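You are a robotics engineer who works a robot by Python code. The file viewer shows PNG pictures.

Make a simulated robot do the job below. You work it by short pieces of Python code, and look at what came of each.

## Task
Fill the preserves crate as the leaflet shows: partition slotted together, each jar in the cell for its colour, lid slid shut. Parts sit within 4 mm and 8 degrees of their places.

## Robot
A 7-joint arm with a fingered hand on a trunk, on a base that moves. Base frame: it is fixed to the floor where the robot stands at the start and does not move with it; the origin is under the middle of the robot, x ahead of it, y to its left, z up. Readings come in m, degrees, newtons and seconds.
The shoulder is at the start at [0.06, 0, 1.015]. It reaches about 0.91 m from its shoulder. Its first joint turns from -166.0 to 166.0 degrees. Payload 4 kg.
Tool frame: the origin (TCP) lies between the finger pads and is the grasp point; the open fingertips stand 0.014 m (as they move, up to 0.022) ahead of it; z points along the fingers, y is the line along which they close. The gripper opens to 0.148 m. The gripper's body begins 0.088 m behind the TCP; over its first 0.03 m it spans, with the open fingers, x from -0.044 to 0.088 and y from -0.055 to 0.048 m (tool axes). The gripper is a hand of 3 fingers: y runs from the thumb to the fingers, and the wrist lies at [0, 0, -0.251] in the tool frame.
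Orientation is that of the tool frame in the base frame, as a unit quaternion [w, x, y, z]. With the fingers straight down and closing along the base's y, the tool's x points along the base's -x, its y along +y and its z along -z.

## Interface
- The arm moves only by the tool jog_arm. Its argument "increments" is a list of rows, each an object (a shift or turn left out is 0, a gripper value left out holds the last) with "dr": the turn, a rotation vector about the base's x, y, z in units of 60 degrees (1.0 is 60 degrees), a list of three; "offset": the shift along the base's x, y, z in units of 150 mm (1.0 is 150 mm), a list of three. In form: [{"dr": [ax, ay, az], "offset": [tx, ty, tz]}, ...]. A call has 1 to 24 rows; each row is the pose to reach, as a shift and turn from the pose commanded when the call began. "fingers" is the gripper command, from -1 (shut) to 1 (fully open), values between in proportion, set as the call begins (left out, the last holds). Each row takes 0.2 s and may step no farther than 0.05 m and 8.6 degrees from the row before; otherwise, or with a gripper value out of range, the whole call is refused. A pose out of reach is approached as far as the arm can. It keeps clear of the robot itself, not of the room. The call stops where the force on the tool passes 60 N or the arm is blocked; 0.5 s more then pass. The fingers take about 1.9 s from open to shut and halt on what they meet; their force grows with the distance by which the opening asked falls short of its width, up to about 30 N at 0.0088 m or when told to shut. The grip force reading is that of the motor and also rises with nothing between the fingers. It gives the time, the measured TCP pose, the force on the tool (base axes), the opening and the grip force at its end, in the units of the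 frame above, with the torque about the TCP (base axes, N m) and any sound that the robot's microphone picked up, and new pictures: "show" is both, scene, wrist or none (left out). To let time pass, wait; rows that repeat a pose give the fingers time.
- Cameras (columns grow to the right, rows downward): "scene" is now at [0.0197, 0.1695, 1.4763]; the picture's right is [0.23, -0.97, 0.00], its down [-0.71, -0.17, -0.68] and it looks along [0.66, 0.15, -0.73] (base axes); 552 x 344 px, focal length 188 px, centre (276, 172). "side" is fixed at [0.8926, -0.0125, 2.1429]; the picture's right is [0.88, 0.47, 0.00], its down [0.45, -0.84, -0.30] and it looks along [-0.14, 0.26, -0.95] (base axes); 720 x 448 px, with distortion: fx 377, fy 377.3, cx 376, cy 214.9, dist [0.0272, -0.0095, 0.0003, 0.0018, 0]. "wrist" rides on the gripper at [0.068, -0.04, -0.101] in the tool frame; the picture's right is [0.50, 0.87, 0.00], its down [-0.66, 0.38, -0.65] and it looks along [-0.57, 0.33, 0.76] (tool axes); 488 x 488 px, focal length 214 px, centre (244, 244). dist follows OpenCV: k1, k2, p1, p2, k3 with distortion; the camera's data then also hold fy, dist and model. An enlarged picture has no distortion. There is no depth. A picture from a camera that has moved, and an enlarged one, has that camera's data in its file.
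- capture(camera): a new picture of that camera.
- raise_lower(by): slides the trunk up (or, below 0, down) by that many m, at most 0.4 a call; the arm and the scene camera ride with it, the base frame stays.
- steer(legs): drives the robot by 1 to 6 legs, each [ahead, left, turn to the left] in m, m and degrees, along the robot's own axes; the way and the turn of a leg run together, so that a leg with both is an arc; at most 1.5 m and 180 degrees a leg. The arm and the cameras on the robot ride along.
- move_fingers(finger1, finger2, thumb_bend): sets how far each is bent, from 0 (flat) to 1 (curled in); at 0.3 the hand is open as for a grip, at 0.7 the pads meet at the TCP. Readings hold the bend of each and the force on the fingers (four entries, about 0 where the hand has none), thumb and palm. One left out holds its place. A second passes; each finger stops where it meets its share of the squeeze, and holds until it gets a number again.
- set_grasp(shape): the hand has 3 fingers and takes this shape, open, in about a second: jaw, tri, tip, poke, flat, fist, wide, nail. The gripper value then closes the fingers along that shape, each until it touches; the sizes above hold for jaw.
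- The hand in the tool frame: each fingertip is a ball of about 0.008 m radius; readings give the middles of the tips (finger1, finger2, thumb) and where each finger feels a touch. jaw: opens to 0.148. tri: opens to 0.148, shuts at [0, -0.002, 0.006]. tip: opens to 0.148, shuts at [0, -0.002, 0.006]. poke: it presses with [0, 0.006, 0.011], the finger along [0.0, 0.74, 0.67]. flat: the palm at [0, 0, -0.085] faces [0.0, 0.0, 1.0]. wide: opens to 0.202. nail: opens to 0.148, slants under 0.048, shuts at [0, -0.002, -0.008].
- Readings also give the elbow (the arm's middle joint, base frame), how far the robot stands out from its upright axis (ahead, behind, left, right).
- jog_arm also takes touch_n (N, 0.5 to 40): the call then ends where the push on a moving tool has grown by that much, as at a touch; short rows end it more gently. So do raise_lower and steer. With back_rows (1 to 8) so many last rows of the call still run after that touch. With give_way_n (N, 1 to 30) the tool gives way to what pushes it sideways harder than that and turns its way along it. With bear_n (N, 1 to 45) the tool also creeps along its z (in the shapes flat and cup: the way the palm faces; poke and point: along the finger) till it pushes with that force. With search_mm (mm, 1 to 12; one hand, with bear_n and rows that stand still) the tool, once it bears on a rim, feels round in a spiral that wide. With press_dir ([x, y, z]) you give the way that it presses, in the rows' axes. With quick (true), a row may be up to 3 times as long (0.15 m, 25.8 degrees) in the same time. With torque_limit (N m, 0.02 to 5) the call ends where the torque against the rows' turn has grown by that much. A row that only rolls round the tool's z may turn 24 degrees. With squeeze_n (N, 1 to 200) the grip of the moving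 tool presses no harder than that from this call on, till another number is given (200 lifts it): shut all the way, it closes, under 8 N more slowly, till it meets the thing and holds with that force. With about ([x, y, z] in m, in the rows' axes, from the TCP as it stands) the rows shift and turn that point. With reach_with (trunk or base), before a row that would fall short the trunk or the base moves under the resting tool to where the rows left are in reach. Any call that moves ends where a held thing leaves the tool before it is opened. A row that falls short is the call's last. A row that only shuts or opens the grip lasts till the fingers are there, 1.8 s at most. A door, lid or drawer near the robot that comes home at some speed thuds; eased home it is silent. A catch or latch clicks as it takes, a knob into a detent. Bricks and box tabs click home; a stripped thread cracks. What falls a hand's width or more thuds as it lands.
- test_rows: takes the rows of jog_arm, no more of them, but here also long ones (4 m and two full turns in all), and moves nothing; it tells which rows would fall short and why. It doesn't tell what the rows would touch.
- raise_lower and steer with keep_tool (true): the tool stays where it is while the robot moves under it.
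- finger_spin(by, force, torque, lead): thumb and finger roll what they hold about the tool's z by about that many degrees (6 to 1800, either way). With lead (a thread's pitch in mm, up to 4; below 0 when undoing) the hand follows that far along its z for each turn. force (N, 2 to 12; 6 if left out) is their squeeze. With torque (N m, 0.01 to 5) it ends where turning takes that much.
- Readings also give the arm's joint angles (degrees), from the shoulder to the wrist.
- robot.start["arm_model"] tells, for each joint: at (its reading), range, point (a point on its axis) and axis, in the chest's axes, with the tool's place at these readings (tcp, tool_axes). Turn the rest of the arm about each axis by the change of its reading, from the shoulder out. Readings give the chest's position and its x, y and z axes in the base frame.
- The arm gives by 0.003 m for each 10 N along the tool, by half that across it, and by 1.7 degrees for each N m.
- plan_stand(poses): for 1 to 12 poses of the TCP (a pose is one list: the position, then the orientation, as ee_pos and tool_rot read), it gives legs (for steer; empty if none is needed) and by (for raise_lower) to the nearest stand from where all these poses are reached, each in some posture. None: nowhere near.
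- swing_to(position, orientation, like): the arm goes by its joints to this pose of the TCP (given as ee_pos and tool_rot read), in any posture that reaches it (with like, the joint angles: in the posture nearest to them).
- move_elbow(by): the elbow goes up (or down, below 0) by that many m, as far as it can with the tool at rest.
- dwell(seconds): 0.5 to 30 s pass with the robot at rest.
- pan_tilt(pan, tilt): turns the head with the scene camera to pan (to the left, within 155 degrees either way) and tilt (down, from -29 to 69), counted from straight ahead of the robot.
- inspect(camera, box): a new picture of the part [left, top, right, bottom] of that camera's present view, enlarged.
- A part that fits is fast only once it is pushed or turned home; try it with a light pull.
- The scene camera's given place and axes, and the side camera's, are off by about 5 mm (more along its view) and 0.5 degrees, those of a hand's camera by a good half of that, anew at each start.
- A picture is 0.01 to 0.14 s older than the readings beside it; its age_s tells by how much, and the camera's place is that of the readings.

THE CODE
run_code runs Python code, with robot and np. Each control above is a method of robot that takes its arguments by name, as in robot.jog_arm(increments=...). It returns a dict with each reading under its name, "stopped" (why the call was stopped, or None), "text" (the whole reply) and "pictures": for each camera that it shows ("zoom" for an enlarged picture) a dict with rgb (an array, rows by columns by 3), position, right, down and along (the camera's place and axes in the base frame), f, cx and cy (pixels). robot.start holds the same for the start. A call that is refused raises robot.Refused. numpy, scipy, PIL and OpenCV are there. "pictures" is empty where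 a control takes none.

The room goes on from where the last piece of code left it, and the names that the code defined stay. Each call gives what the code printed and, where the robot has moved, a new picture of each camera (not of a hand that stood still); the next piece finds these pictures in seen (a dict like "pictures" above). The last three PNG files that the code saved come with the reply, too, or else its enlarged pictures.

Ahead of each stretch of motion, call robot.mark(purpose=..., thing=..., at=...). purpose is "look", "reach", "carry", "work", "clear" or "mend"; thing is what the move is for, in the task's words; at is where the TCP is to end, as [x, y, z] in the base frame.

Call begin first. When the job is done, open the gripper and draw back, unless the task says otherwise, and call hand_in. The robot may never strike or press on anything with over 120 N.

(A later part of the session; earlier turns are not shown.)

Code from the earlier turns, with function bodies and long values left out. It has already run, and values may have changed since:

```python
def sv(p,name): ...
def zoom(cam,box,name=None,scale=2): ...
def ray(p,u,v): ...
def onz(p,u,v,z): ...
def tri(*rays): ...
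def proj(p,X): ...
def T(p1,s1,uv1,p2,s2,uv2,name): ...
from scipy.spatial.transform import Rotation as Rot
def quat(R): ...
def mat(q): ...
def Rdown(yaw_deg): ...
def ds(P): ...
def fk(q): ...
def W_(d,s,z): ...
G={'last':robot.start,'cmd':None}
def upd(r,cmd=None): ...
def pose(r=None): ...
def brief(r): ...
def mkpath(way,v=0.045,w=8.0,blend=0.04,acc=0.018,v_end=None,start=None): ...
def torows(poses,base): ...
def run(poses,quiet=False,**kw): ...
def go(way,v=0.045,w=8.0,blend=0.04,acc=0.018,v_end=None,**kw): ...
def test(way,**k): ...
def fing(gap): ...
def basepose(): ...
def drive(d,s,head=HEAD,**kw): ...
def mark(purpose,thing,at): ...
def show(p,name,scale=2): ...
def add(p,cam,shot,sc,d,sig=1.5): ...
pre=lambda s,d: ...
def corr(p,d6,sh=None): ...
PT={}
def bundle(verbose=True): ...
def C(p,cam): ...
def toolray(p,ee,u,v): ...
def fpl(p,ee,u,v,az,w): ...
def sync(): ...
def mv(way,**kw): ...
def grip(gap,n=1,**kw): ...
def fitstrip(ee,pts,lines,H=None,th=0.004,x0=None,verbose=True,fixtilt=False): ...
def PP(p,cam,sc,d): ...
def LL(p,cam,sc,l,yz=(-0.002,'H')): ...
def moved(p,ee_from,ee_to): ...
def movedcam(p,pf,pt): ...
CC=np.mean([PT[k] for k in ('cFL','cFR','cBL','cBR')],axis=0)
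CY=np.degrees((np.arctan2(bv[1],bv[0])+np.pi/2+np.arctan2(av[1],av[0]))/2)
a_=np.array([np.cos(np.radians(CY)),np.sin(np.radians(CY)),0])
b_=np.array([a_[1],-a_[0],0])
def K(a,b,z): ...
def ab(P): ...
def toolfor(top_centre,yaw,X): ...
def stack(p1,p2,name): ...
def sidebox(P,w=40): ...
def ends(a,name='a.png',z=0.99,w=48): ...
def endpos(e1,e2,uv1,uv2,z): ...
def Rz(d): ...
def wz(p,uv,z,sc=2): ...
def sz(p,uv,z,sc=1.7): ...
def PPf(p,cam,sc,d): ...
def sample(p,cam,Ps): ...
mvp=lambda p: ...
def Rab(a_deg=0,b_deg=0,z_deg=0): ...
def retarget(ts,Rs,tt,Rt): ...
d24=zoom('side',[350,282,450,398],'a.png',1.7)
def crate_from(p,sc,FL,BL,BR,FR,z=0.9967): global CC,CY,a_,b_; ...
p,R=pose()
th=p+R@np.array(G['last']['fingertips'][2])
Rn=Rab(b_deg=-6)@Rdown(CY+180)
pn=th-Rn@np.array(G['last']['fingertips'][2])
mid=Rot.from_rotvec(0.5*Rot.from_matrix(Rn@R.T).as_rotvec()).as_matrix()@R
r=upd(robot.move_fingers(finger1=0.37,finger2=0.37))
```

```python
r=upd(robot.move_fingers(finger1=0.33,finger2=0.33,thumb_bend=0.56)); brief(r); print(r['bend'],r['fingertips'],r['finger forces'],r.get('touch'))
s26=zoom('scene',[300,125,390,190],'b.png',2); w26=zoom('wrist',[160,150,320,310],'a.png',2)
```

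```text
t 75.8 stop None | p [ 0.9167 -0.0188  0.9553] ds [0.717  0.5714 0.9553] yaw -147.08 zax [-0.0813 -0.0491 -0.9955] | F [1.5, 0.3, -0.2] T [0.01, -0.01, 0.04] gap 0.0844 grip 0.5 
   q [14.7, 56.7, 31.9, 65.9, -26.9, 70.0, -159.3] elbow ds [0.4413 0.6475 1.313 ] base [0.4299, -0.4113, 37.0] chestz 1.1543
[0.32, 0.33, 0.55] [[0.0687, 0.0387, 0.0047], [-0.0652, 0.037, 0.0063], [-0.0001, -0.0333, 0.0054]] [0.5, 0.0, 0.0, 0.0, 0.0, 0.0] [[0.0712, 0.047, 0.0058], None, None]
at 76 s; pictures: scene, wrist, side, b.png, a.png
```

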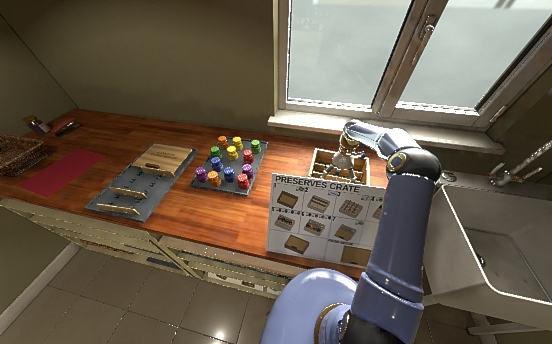

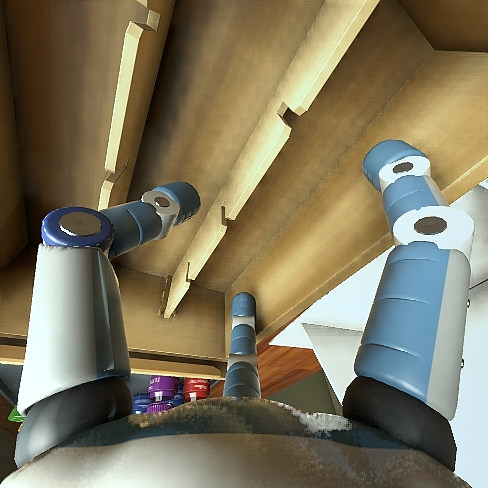

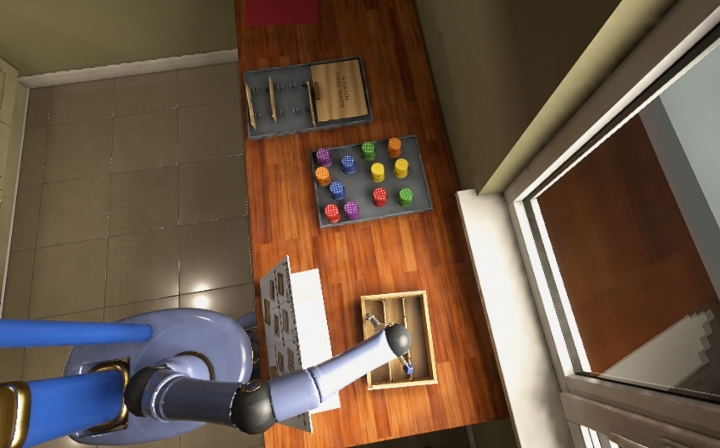

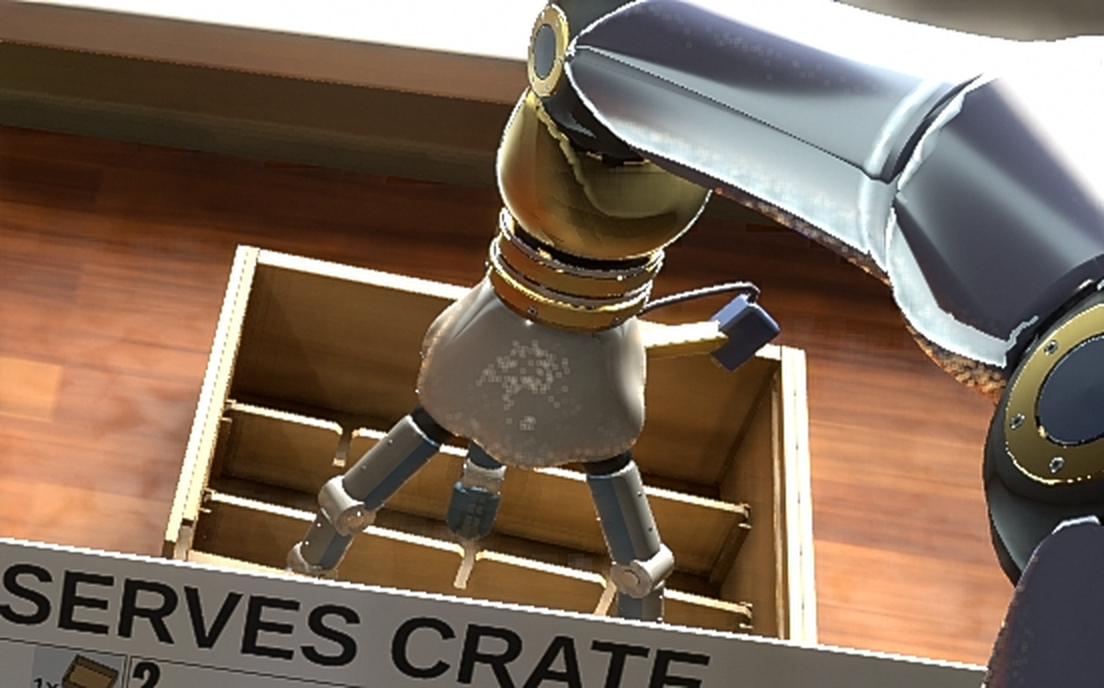

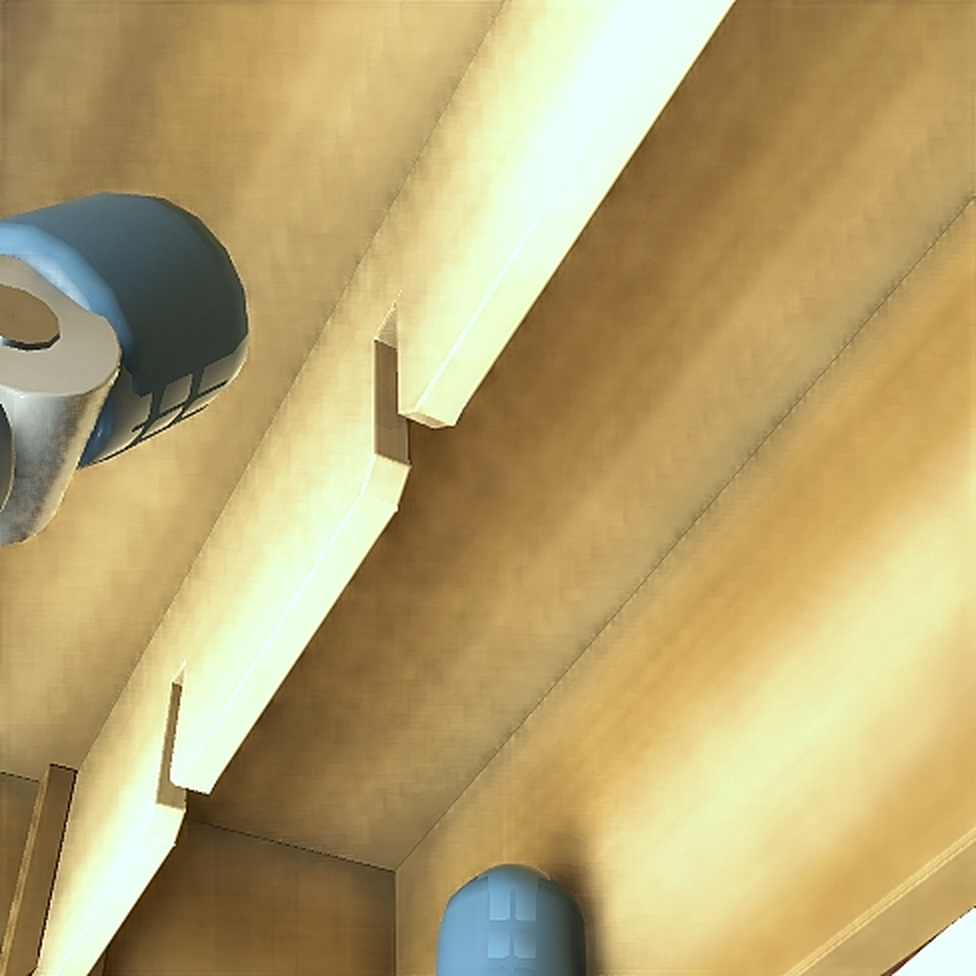

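```python
p,R=pose()
mark('clear','second long partition strip',K(-0.03,0,1.035))
r=mv([(p+0.005*a_+[0,0,0.012],R),(p+0.005*a_+[0,0,0.08],Rdown(CY+180))],v=0.03,acc=0.01,blend=0.008)
S3c=(PT['S3a']+PT['S3b'])/2; S3yaw=np.degrees(np.arctan2(*(PT['S3b']-PT['S3a'])[[1,0]]))+90; print(ds(S3c),S3yaw)
RS=Rdown(S3yaw+180); P=S3c-RS@np.array([0,-0.0025,0]); P[2]=0.985
mark('reach','short partition strip',P-[0,0,0.034])
r=drive(0.085,0.115)
d27=zoom('side',[350,282,450,398],'b.png',1.7)
r=mv([(P+[0,0,0.04],RS),(P,RS)],blend=0.035,fingers=fing(0.022),v_end=0.01)
w27=zoom('wrist',[150,110,350,310],'a.png',2); EE27=pose(); print(r['fingertips'])
```

```text
t 77.3 stop None | p [ 0.9232 -0.0156  1.0333] ds [0.7241 0.5728 1.0333] yaw -146.97 zax [-0.0035  0.0019 -1.    ] | F [-0.7, 0.0, 0.7] T [0.0, 0.0, 0.0] gap 0.0824 grip 0.1 
   q [16.3, 48.0, 33.8, 67.9, -25.7, 71.4, -159.2] elbow ds [0.4154 0.6485 1.3573] base [0.4299, -0.4113, 37.0] chestz 1.1542
[ 0.5971 -0.2852  0.9523] 37.5703374188198
t 80.9 stop None | p [0.6221 0.3633 1.0333] ds [0.7148 0.0889 1.0333] yaw -146.36 zax [-0.0035  0.0019 -1.    ] | F [0.3, 0.0, -0.1] T [-0.02, -0.01, 0.0] gap 0.0825 grip 0.1 
   q [16.3, 48.0, 33.8, 67.9, -25.7, 71.5, -159.3] elbow ds [0.4072 0.1635 1.3544] base [0.133, -0.0389, 38.0] chestz 1.1525
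   base ds [0.0821 0.1116 0.    ] chest ds [0.0812 0.1143 1.1525]
t 84.0 stop None | p [0.2995 0.585  0.9857] ds [ 0.5931 -0.283   0.9857] yaw -142.62 zax [-0.0009 -0.0018 -1.    ] | F [-1.0, -0.1, 0.5] T [0.02, 0.01, 0.01] gap 0.0228 grip 0.0 
   q [-24.9, 56.5, 33.5, 60.6, -29.2, 70.6, -124.1] elbow ds [ 0.4017 -0.032   1.3142] base [0.1332, -0.0391, 38.0] chestz 1.1526
[[0.0167, 0.0106, 0.0063], [-0.0166, 0.0089, 0.0063], [0.0007, -0.019, 0.0049]]
at 84 s; pictures: scene, wrist, side, b.png, a.png
```

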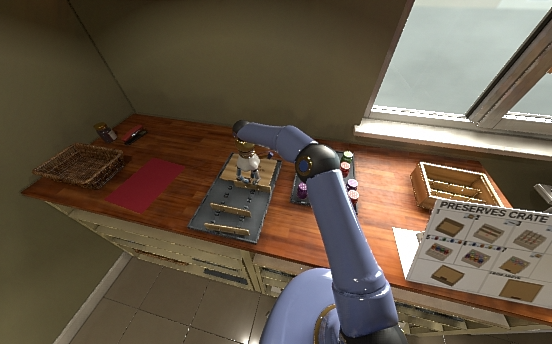

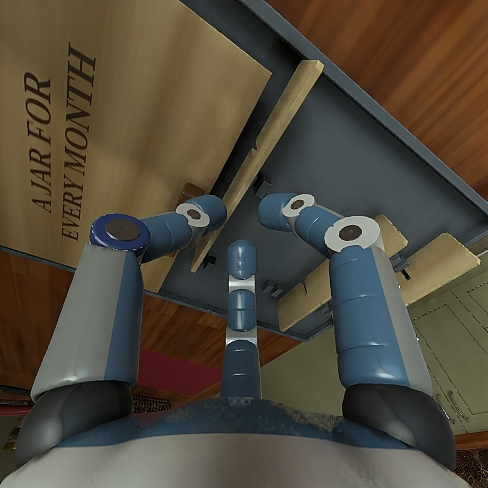

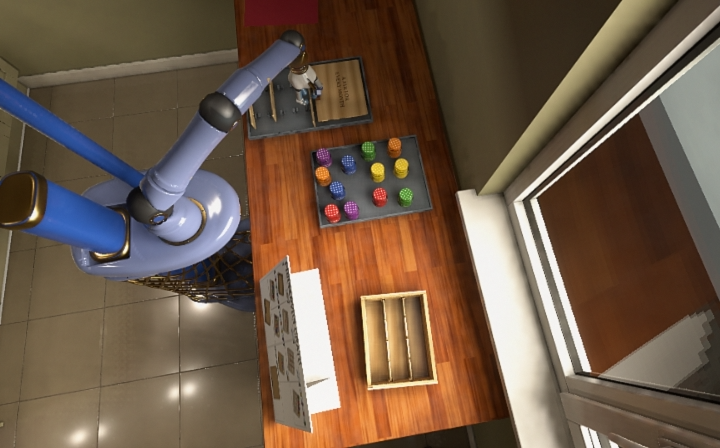

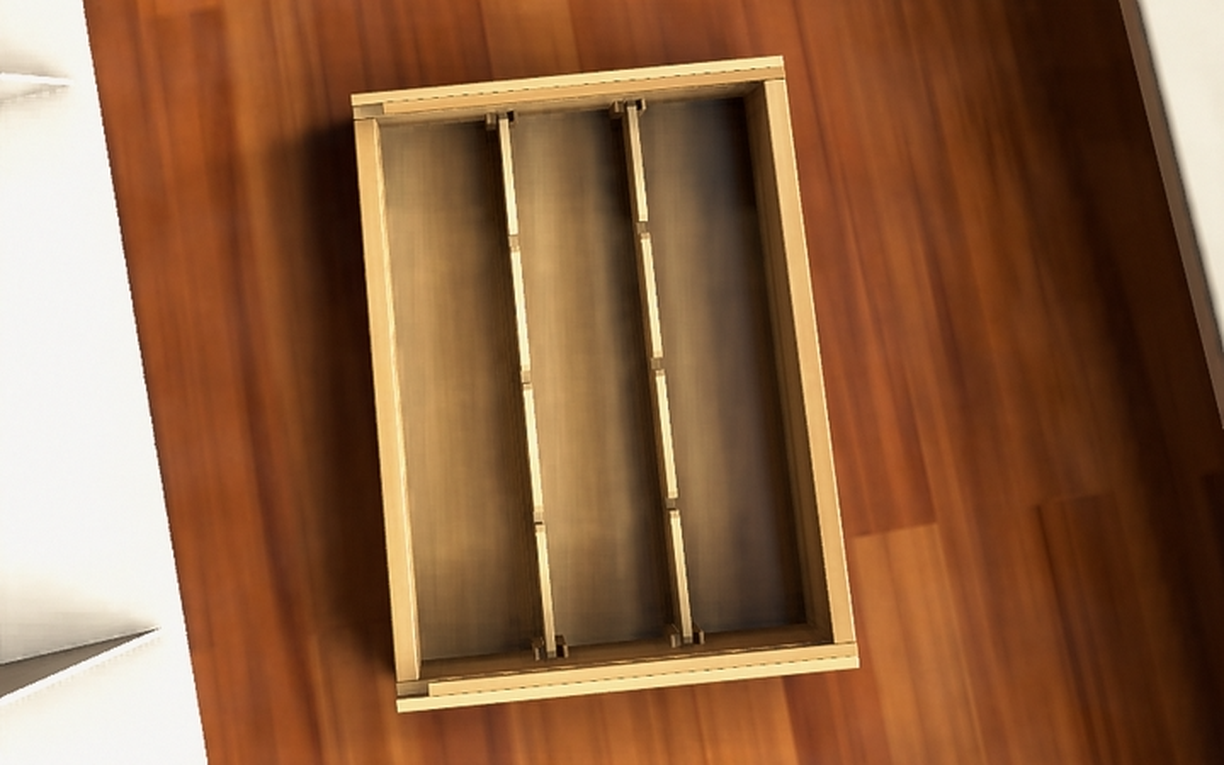

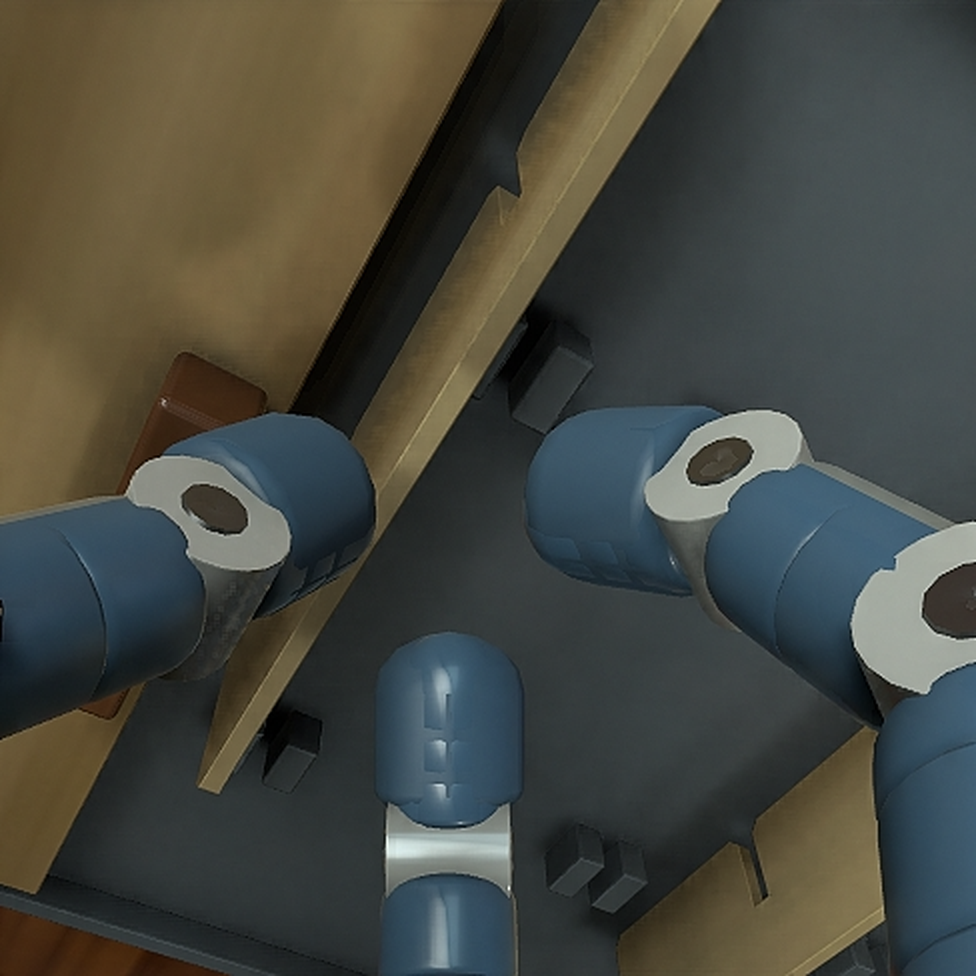

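```python
crate_from(d27,1.7,(352,95),(782,56),(859,667),(397,714))
for uv in [(514,241),(526,376),(539,516),(644,228),(657,363),(672,503)]: print(ab(sz(d27,uv,0.95))*1000)
for uv in [(701,0),(209,790)]: X=wz(w27,uv,0.953); print(ds(X),EE27[1].T@(X-EE27[0]))
w27b=zoom('wrist',[260,40,360,140],'a.png',2)
w27c=zoom('wrist',[0,0,260,260],'b.png',2)
```

```text
crate shift [-3.8057 -0.2348] turn 0.1414768028503275 size 0.19529667345637142 0.2555869995655179
[-29.5047 -59.8021 950.    ]
[-29.7646  -0.5002 950.    ]
[-29.7788  59.1323 950.    ]
[ 30.769  -60.2312 950.    ]
[ 30.0369  -0.7966 950.    ]
[ 29.9772  59.0049 950.    ]
[ 0.5961 -0.2197  0.953 ] [ 0.0633 -0.003   0.0328]
[ 0.5955 -0.3694  0.953 ] [-0.0864 -0.0025  0.0326]
at 84 s; pictures: a.png, b.png
```

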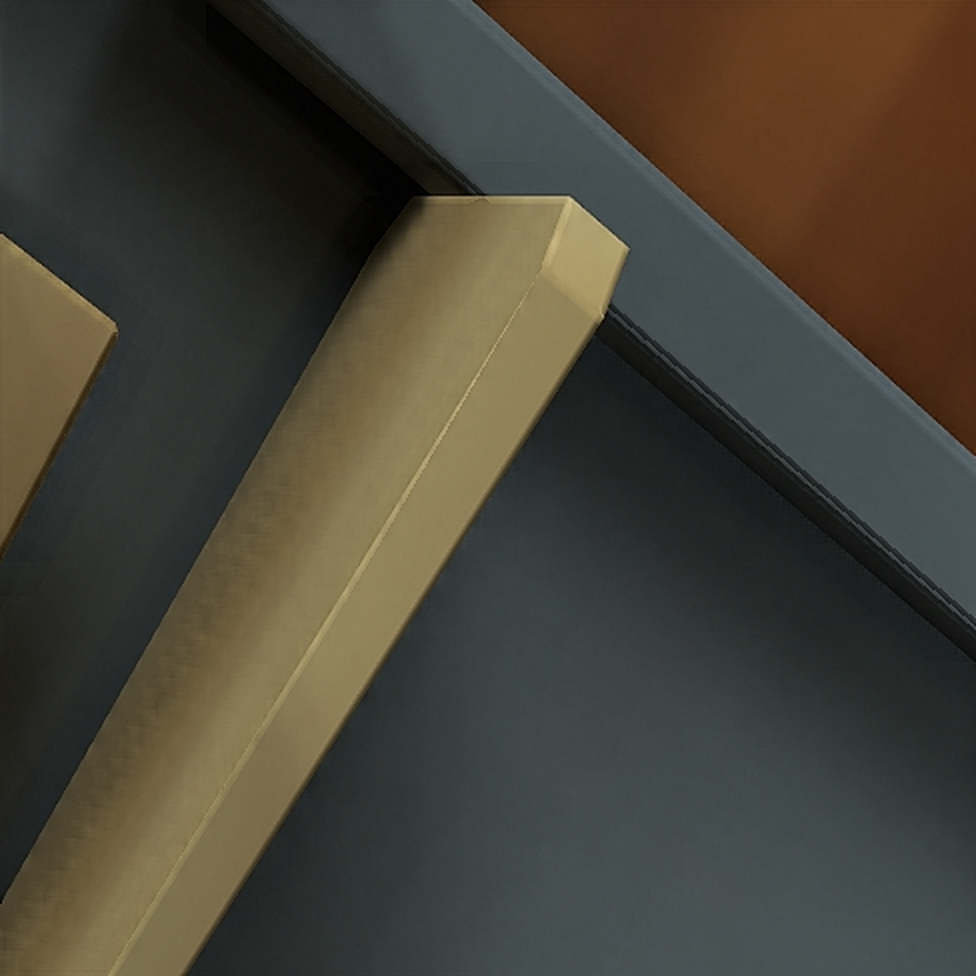

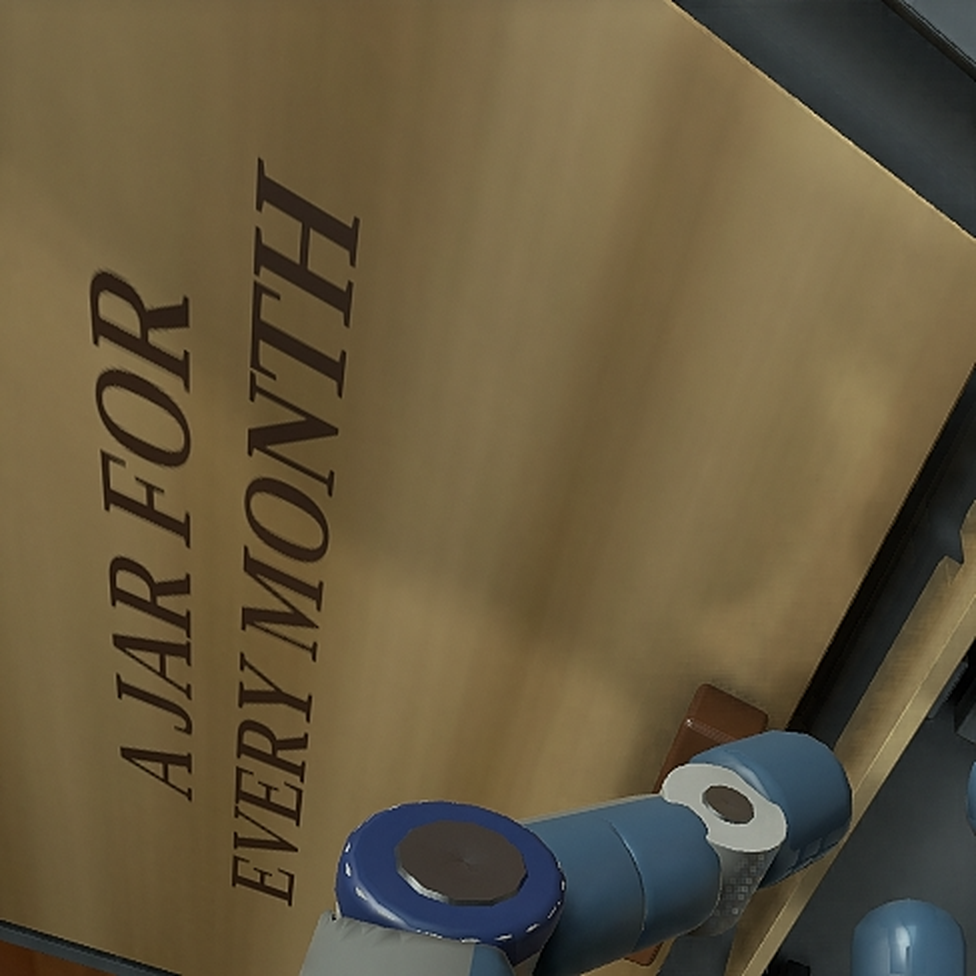

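```python
X=wz(w27b,(573,293),0.953); print(EE27[1].T@(X-EE27[0]))
p,R=pose(); P=p+R@np.array([-0.002,0,0]); P[2]=0.9505; R2=Rz(0.15)@R
r=mv([(P,R2)],v=0.012,acc=0.006,v_end=0.004)
r=grip(0,n=3,squeeze_n=16)
w28=zoom('wrist',[150,110,350,310],'a.png',2)
```

```text
[ 0.0826 -0.003   0.0328]
t 85.3 stop None | p [0.2974 0.5892 0.9489] ds [ 0.594  -0.2877  0.9489] yaw -142.46 zax [-0.0009 -0.0018 -1.    ] | F [0.9, -0.1, -0.2] T [0.03, -0.02, 0.01] gap 0.0228 grip 0.1 
   q [-25.6, 59.8, 32.5, 60.7, -30.3, 67.2, -123.5] elbow ds [ 0.4079 -0.0391  1.2978] base [0.1332, -0.0391, 38.0] chestz 1.1526
t 86.8 stop None | p [0.2976 0.5891 0.9491] ds [ 0.5941 -0.2875  0.9491] yaw -142.62 zax [-0.0009 -0.0018 -1.    ] | F [0.1, -0.1, 0.8] T [0.01, 0.0, 0.01] gap 0.0049 grip 15.8 
   q [-25.6, 59.7, 32.5, 60.7, -30.2, 67.2, -123.5] elbow ds [ 0.4079 -0.0391  1.2978] base [0.1332, -0.0391, 38.0] chestz 1.1525
   tips [[0.0058, 0.004, 0.0043], [-0.0047, 0.0041, 0.0053], [0.0001, -0.0109, 0.005]] ff [0.1, 0.1, 0.0, 0.0, 13.8, 0.0]
at 87 s; pictures: scene, wrist, side, a.png
```

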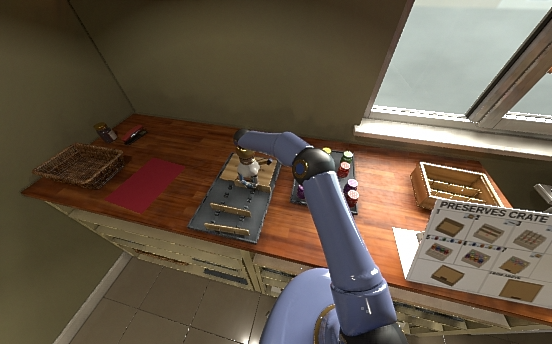

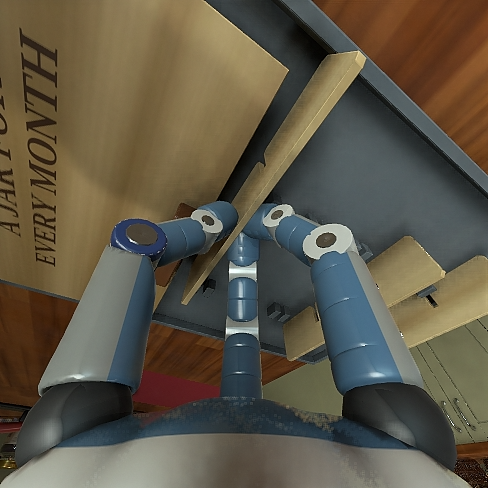

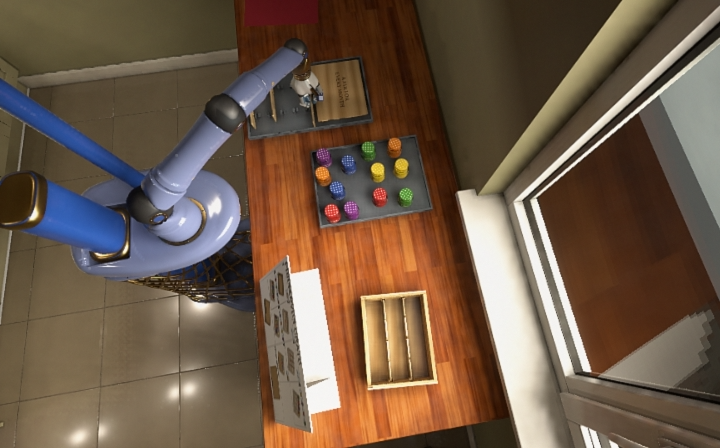

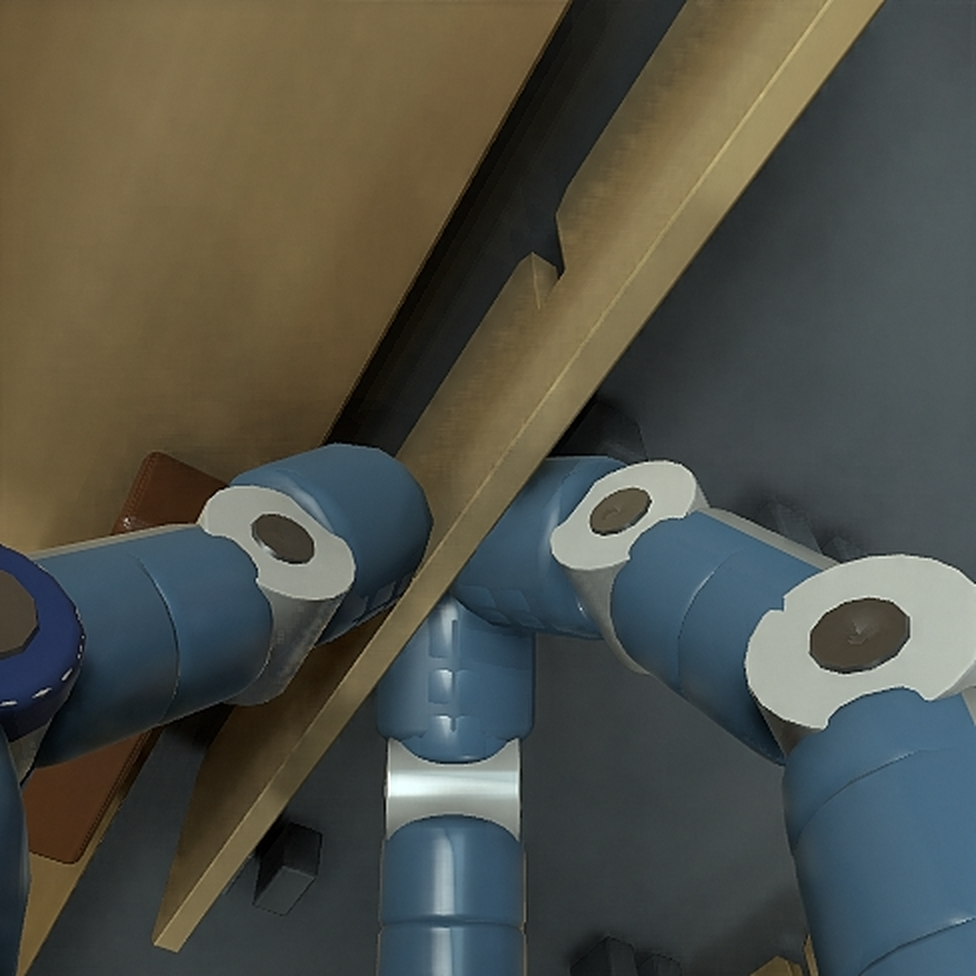

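```python
p,R=pose()
tgt=K(0,-0.060,1.05); mark('carry','short partition strip',K(0,-0.0625,0.952))
cs=ds(G['last']['chest position']); D=W_(0.095-cs[0],0.42-cs[1],0)
r=mv([(p+[0,0,0.085],R),(tgt-D-0.0025*b_,Rdown(CY+90))],blend=0.05,acc=0.012)
r=drive(0.095,0.42)
EE29=pose()
w29a=zoom('wrist',[150,190,310,350],'a.png',2); w29b=zoom('wrist',[240,20,440,220],'b.png',2)
d29=zoom('side',[352,285,442,345],'c.png',1.7)
```

```text
t 90.7 stop None | p [0.7242 0.2884 1.0497] ds [0.7505 0.2104 1.0497] yaw 123.10 zax [-0.0008 -0.0044 -1.    ] | F [-0.6, -0.1, -0.5] T [-0.01, 0.0, 0.01] gap 0.0049 grip 15.9 
   q [14.7, 54.4, 13.5, 46.5, -11.2, 80.3, -90.1] elbow ds [0.4257 0.1776 1.3218] base [0.1332, -0.0391, 38.0] chestz 1.1526
t 93.1 stop None | p [0.9209 0.0536 1.0502] ds [0.7643 0.5164 1.0502] yaw 122.88 zax [-0.0027 -0.005  -1.    ] | F [-0.3, 0.2, 0.0] T [-0.01, 0.01, 0.02] gap 0.0049 grip 15.9 
   q [14.7, 54.2, 13.5, 46.8, -11.3, 80.1, -90.2] elbow ds [0.4427 0.4823 1.3223] base [0.3275, -0.2752, 37.2] chestz 1.1535
   base ds [0.0932 0.4175 0.    ] chest ds [0.0956 0.4171 1.1535]
at 93 s; pictures: scene, wrist, side, a.png, b.png, c.png
```

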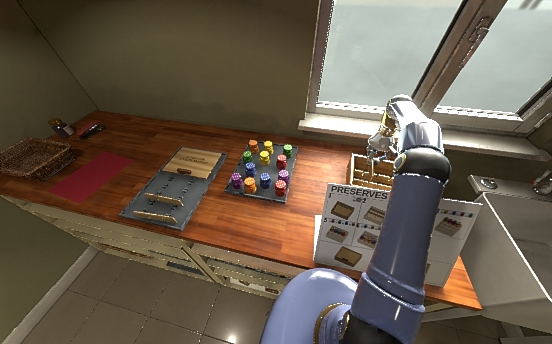

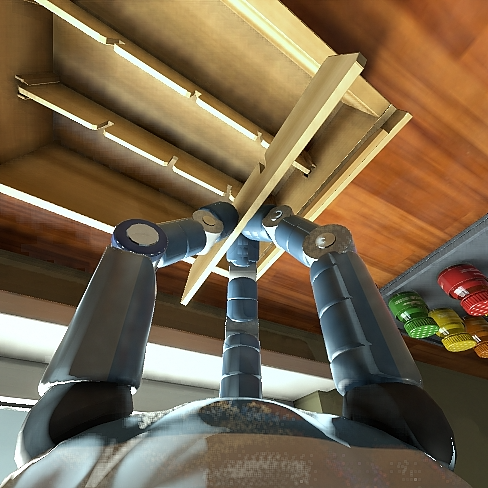

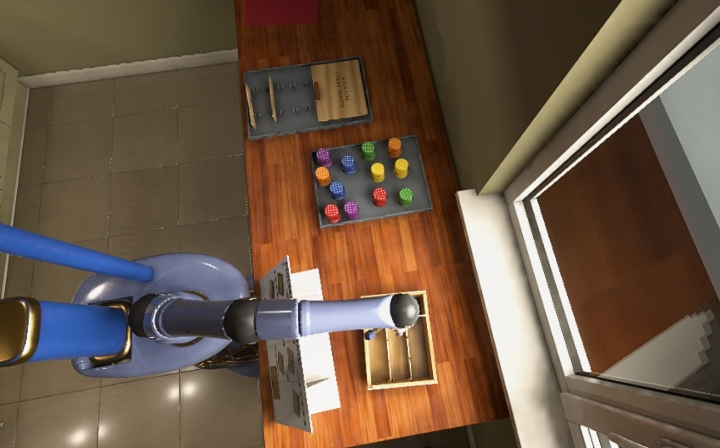

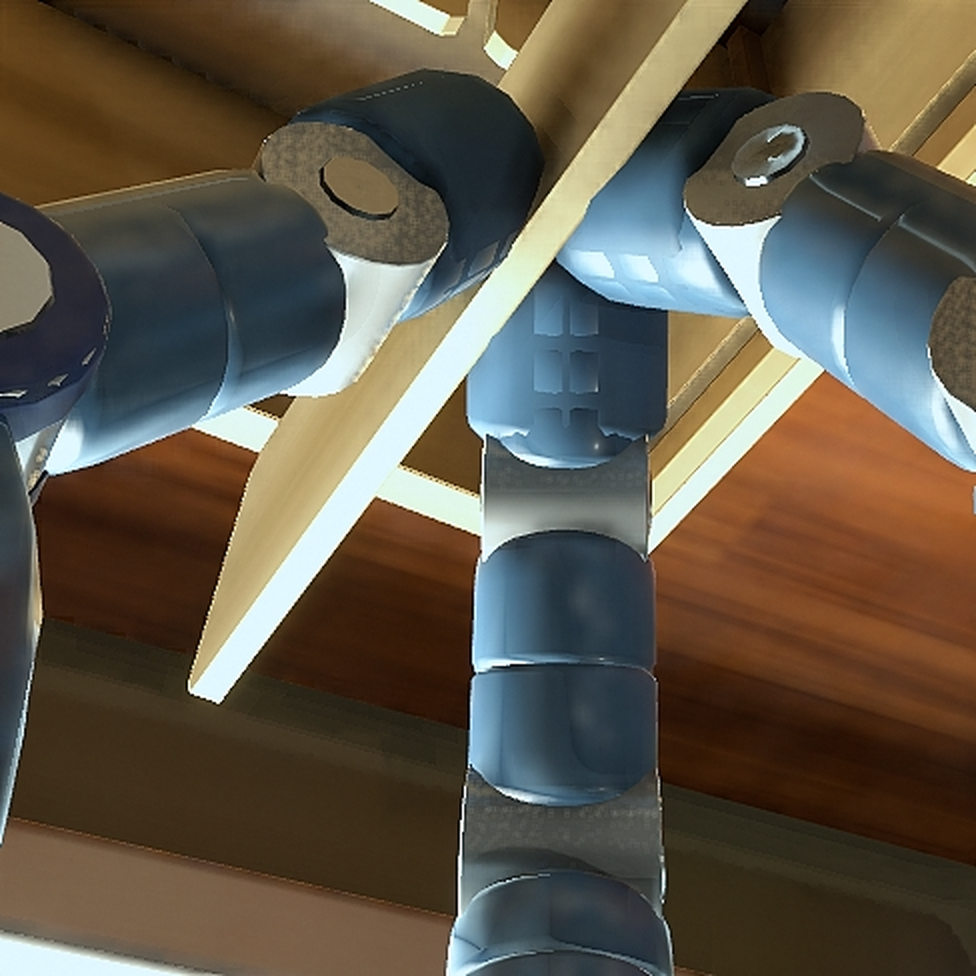

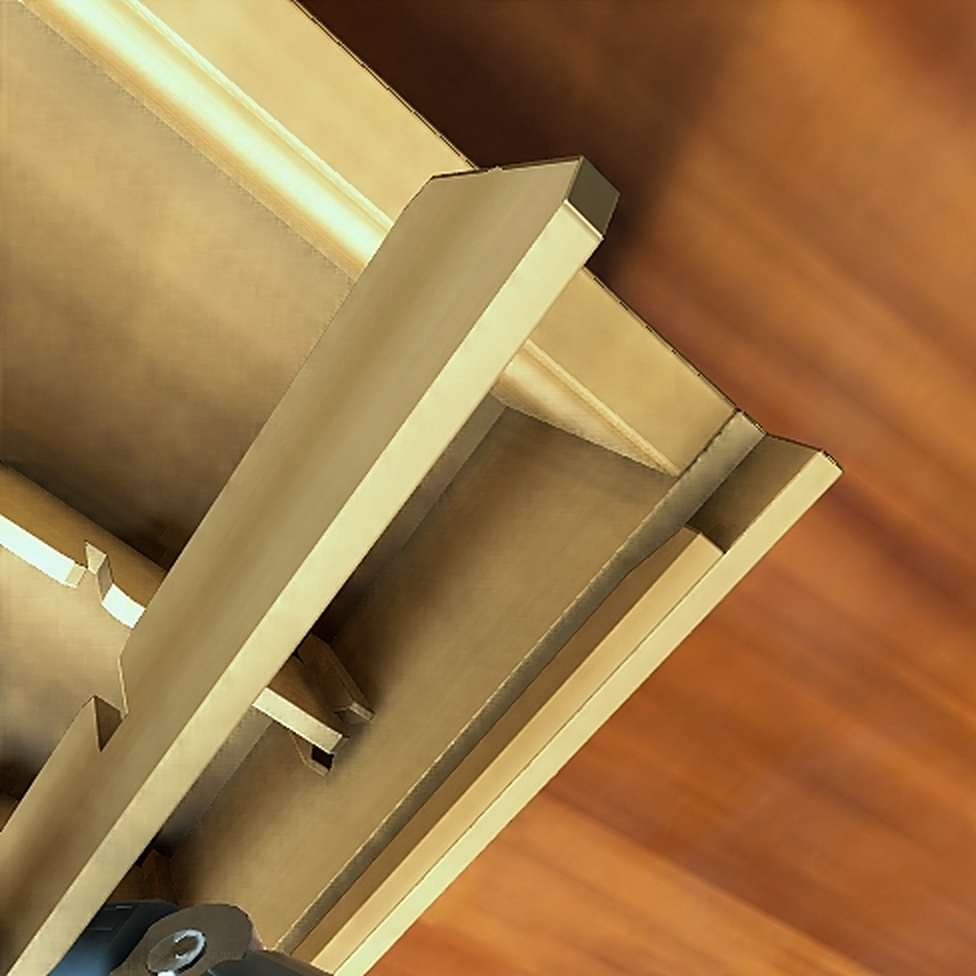

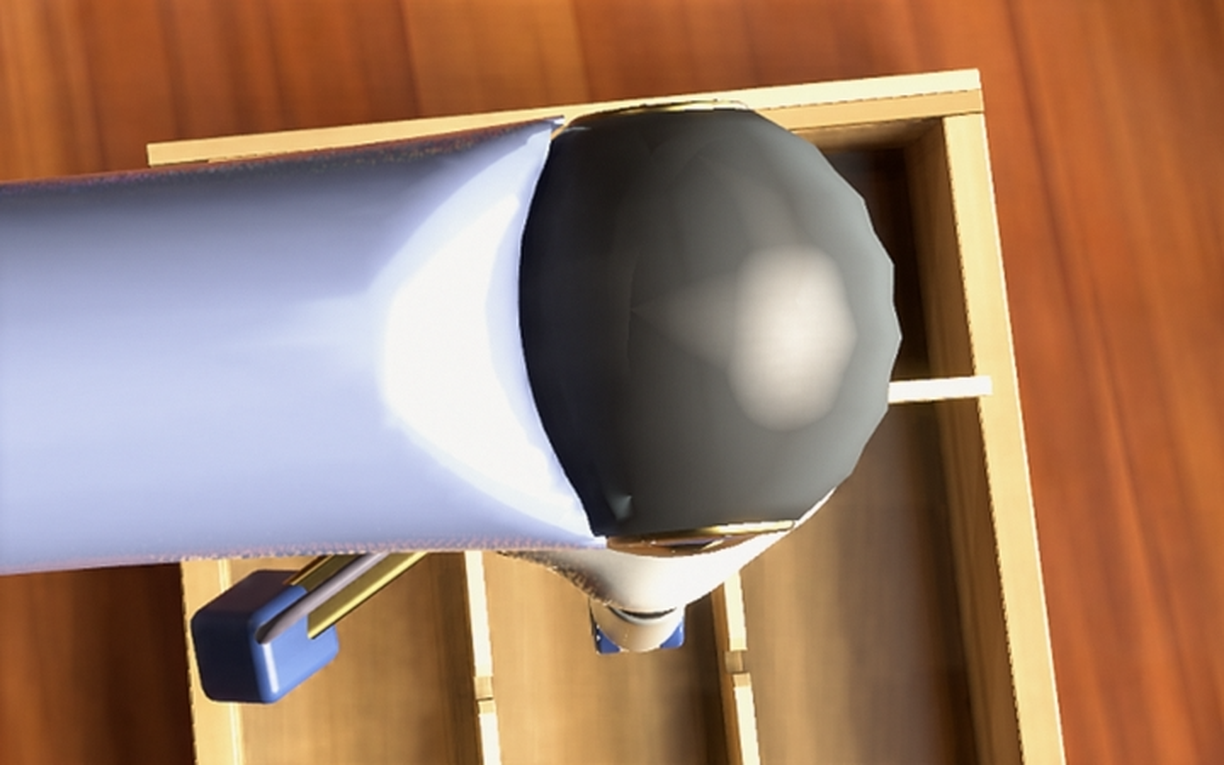

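```python
def MP(p,cam,sc,l): return [(p,cam,u/sc,v/sc,m) for (u,v),m in l]
HL=0.0870
pts=MP(w29b,'wrist',2,[((566,200),[HL-.003,-.002,0]),((602,238),[HL-.003,.002,0]),((582,157),[HL,-.002,.003]),((619,192),[HL,.002,.003]),((432,178),[HL,-.002,.039])])+MP(w29a,'wrist',2,[((205,697),[-HL+.003,0,0])])
lines=LL(w29b,'wrist',2,[(400,220),(135,630),(10,815)])+LL(w29a,'wrist',2,[(262,450),(290,405)])
x=fitstrip(EE29,pts,lines,H=0.042); X29=x
def stripinfo(ee,x,hl=HL):
    Rs=ee[1]@Rot.from_rotvec(x[3:6]).as_matrix(); ts=ee[0]+ee[1]@x[:3]
    for u in (-hl,hl): print(u,'top',ab(ts+Rs@[u,0,0.003])*1000,'bottom',ab(ts+Rs@[u,0,0.042])*1000)
    return ts,Rs
ts,Rs=stripinfo(EE29,x)
print('side far end',ab(sz(d29,(990,384),ts[2]-0.003))*1000,'side BL',ab(sz(d29,(978,69),0.9967))*1000,ab(sz(d29,(944,116),0.9967))*1000,'FL',ab(sz(d29,(147,145),0.9967))*1000)
print('wrist FL',ab(wz(w29b,(842,470),0.9967))*1000,'slot',ab(wz(w29b,(62,571),0.956))*1000,ab(wz(w29b,(120,612),0.956))*1000,'back slot',ab(wz(w29a,(440,25),0.956))*1000,ab(wz(w29a,(506,60),0.956))*1000)
print('front wall',[ab(wz(w29b,uv,z))*1000 for uv in [(678,476),(738,410)] for z in (0.982,0.985)])
```

```text
strip t [ 4.3226 -4.5947 -3.3388] rot deg [-0.9322 -1.4738  1.4876] H 0.042 rms px 0.517467553474616
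-0.087 top [  82.9464  -53.8341 1052.3666] bottom [  83.7644  -54.349  1013.3786]
0.087 top [ -90.9518  -58.5828 1048.7806] bottom [ -90.1338  -59.0977 1009.7926]
side far end [  84.359   -54.868  1050.5727] side BL [  97.8904 -127.9231  996.7   ] [  88.576  -117.8623  996.7   ] FL [ -97.7412 -127.8124  996.7   ]
wrist FL [ -98.2546 -126.7094  996.7   ] slot [-29.6723 -52.5779 956.    ] [-29.1247 -64.9103 956.    ] back slot [ 30.6056 -53.7223 956.    ] [ 30.8216 -66.1171 956.    ]
front wall [array([ -89.0486, -117.3353,  982.    ]), array([ -88.6874, -115.6594,  985.    ]), array([ -98.3312, -117.6709,  982.    ]), array([ -97.8054, -115.9891,  985.    ])]
at 93 s; pictures: none, as the robot has not moved
```

```python
ts2=ts+0.0009*a_-0.0009*b_
Rt=Rdown(CY+90)
g=retarget(ts2,Rs,K(-0.0015,-0.060,1.042),Rt); g2=(g[0]-[0,0,0.013],g[1])
r=mv([g,g2],v=0.007,w=2,acc=0.004,blend=0.004)
EE30=pose()
def xcheck(b0):
    w=zoom('wrist',[240,20,440,220],'a.png',2); w2=zoom('wrist',[130,170,290,330],'b.png',2)
    d=zoom('side',[int(round(x)) for x in sidebox(K(0.05,b0,1.0),64)],'c.png',1.7); return w,w2,d
w30b,w30a,d30=xcheck(-0.06)
ts,Rs=stripinfo(EE30,X29)
```

```text
t 94.5 stop None | p [0.92   0.0565 1.0244] ds [0.7653 0.5135 1.0244] yaw 124.45 zax [-0.0113 -0.0244 -0.9996] | F [0.8, 0.7, -0.8] T [0.03, 0.01, -0.02] gap 0.0049 grip 16.0 
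   q [13.9, 56.8, 13.2, 46.1, -12.1, 79.3, -91.1] elbow ds [0.4482 0.4774 1.3086] base [0.3272, -0.2749, 37.2] chestz 1.1535
-0.087 top [  83.952   -59.0264 1025.1407] bottom [ 84.0595 -59.1134 986.1409]
0.087 top [ -90.0473  -59.0188 1024.661 ] bottom [-89.9398 -59.1057 985.6613]
at 94 s; pictures: scene, wrist, side, a.png, b.png, c.png
```

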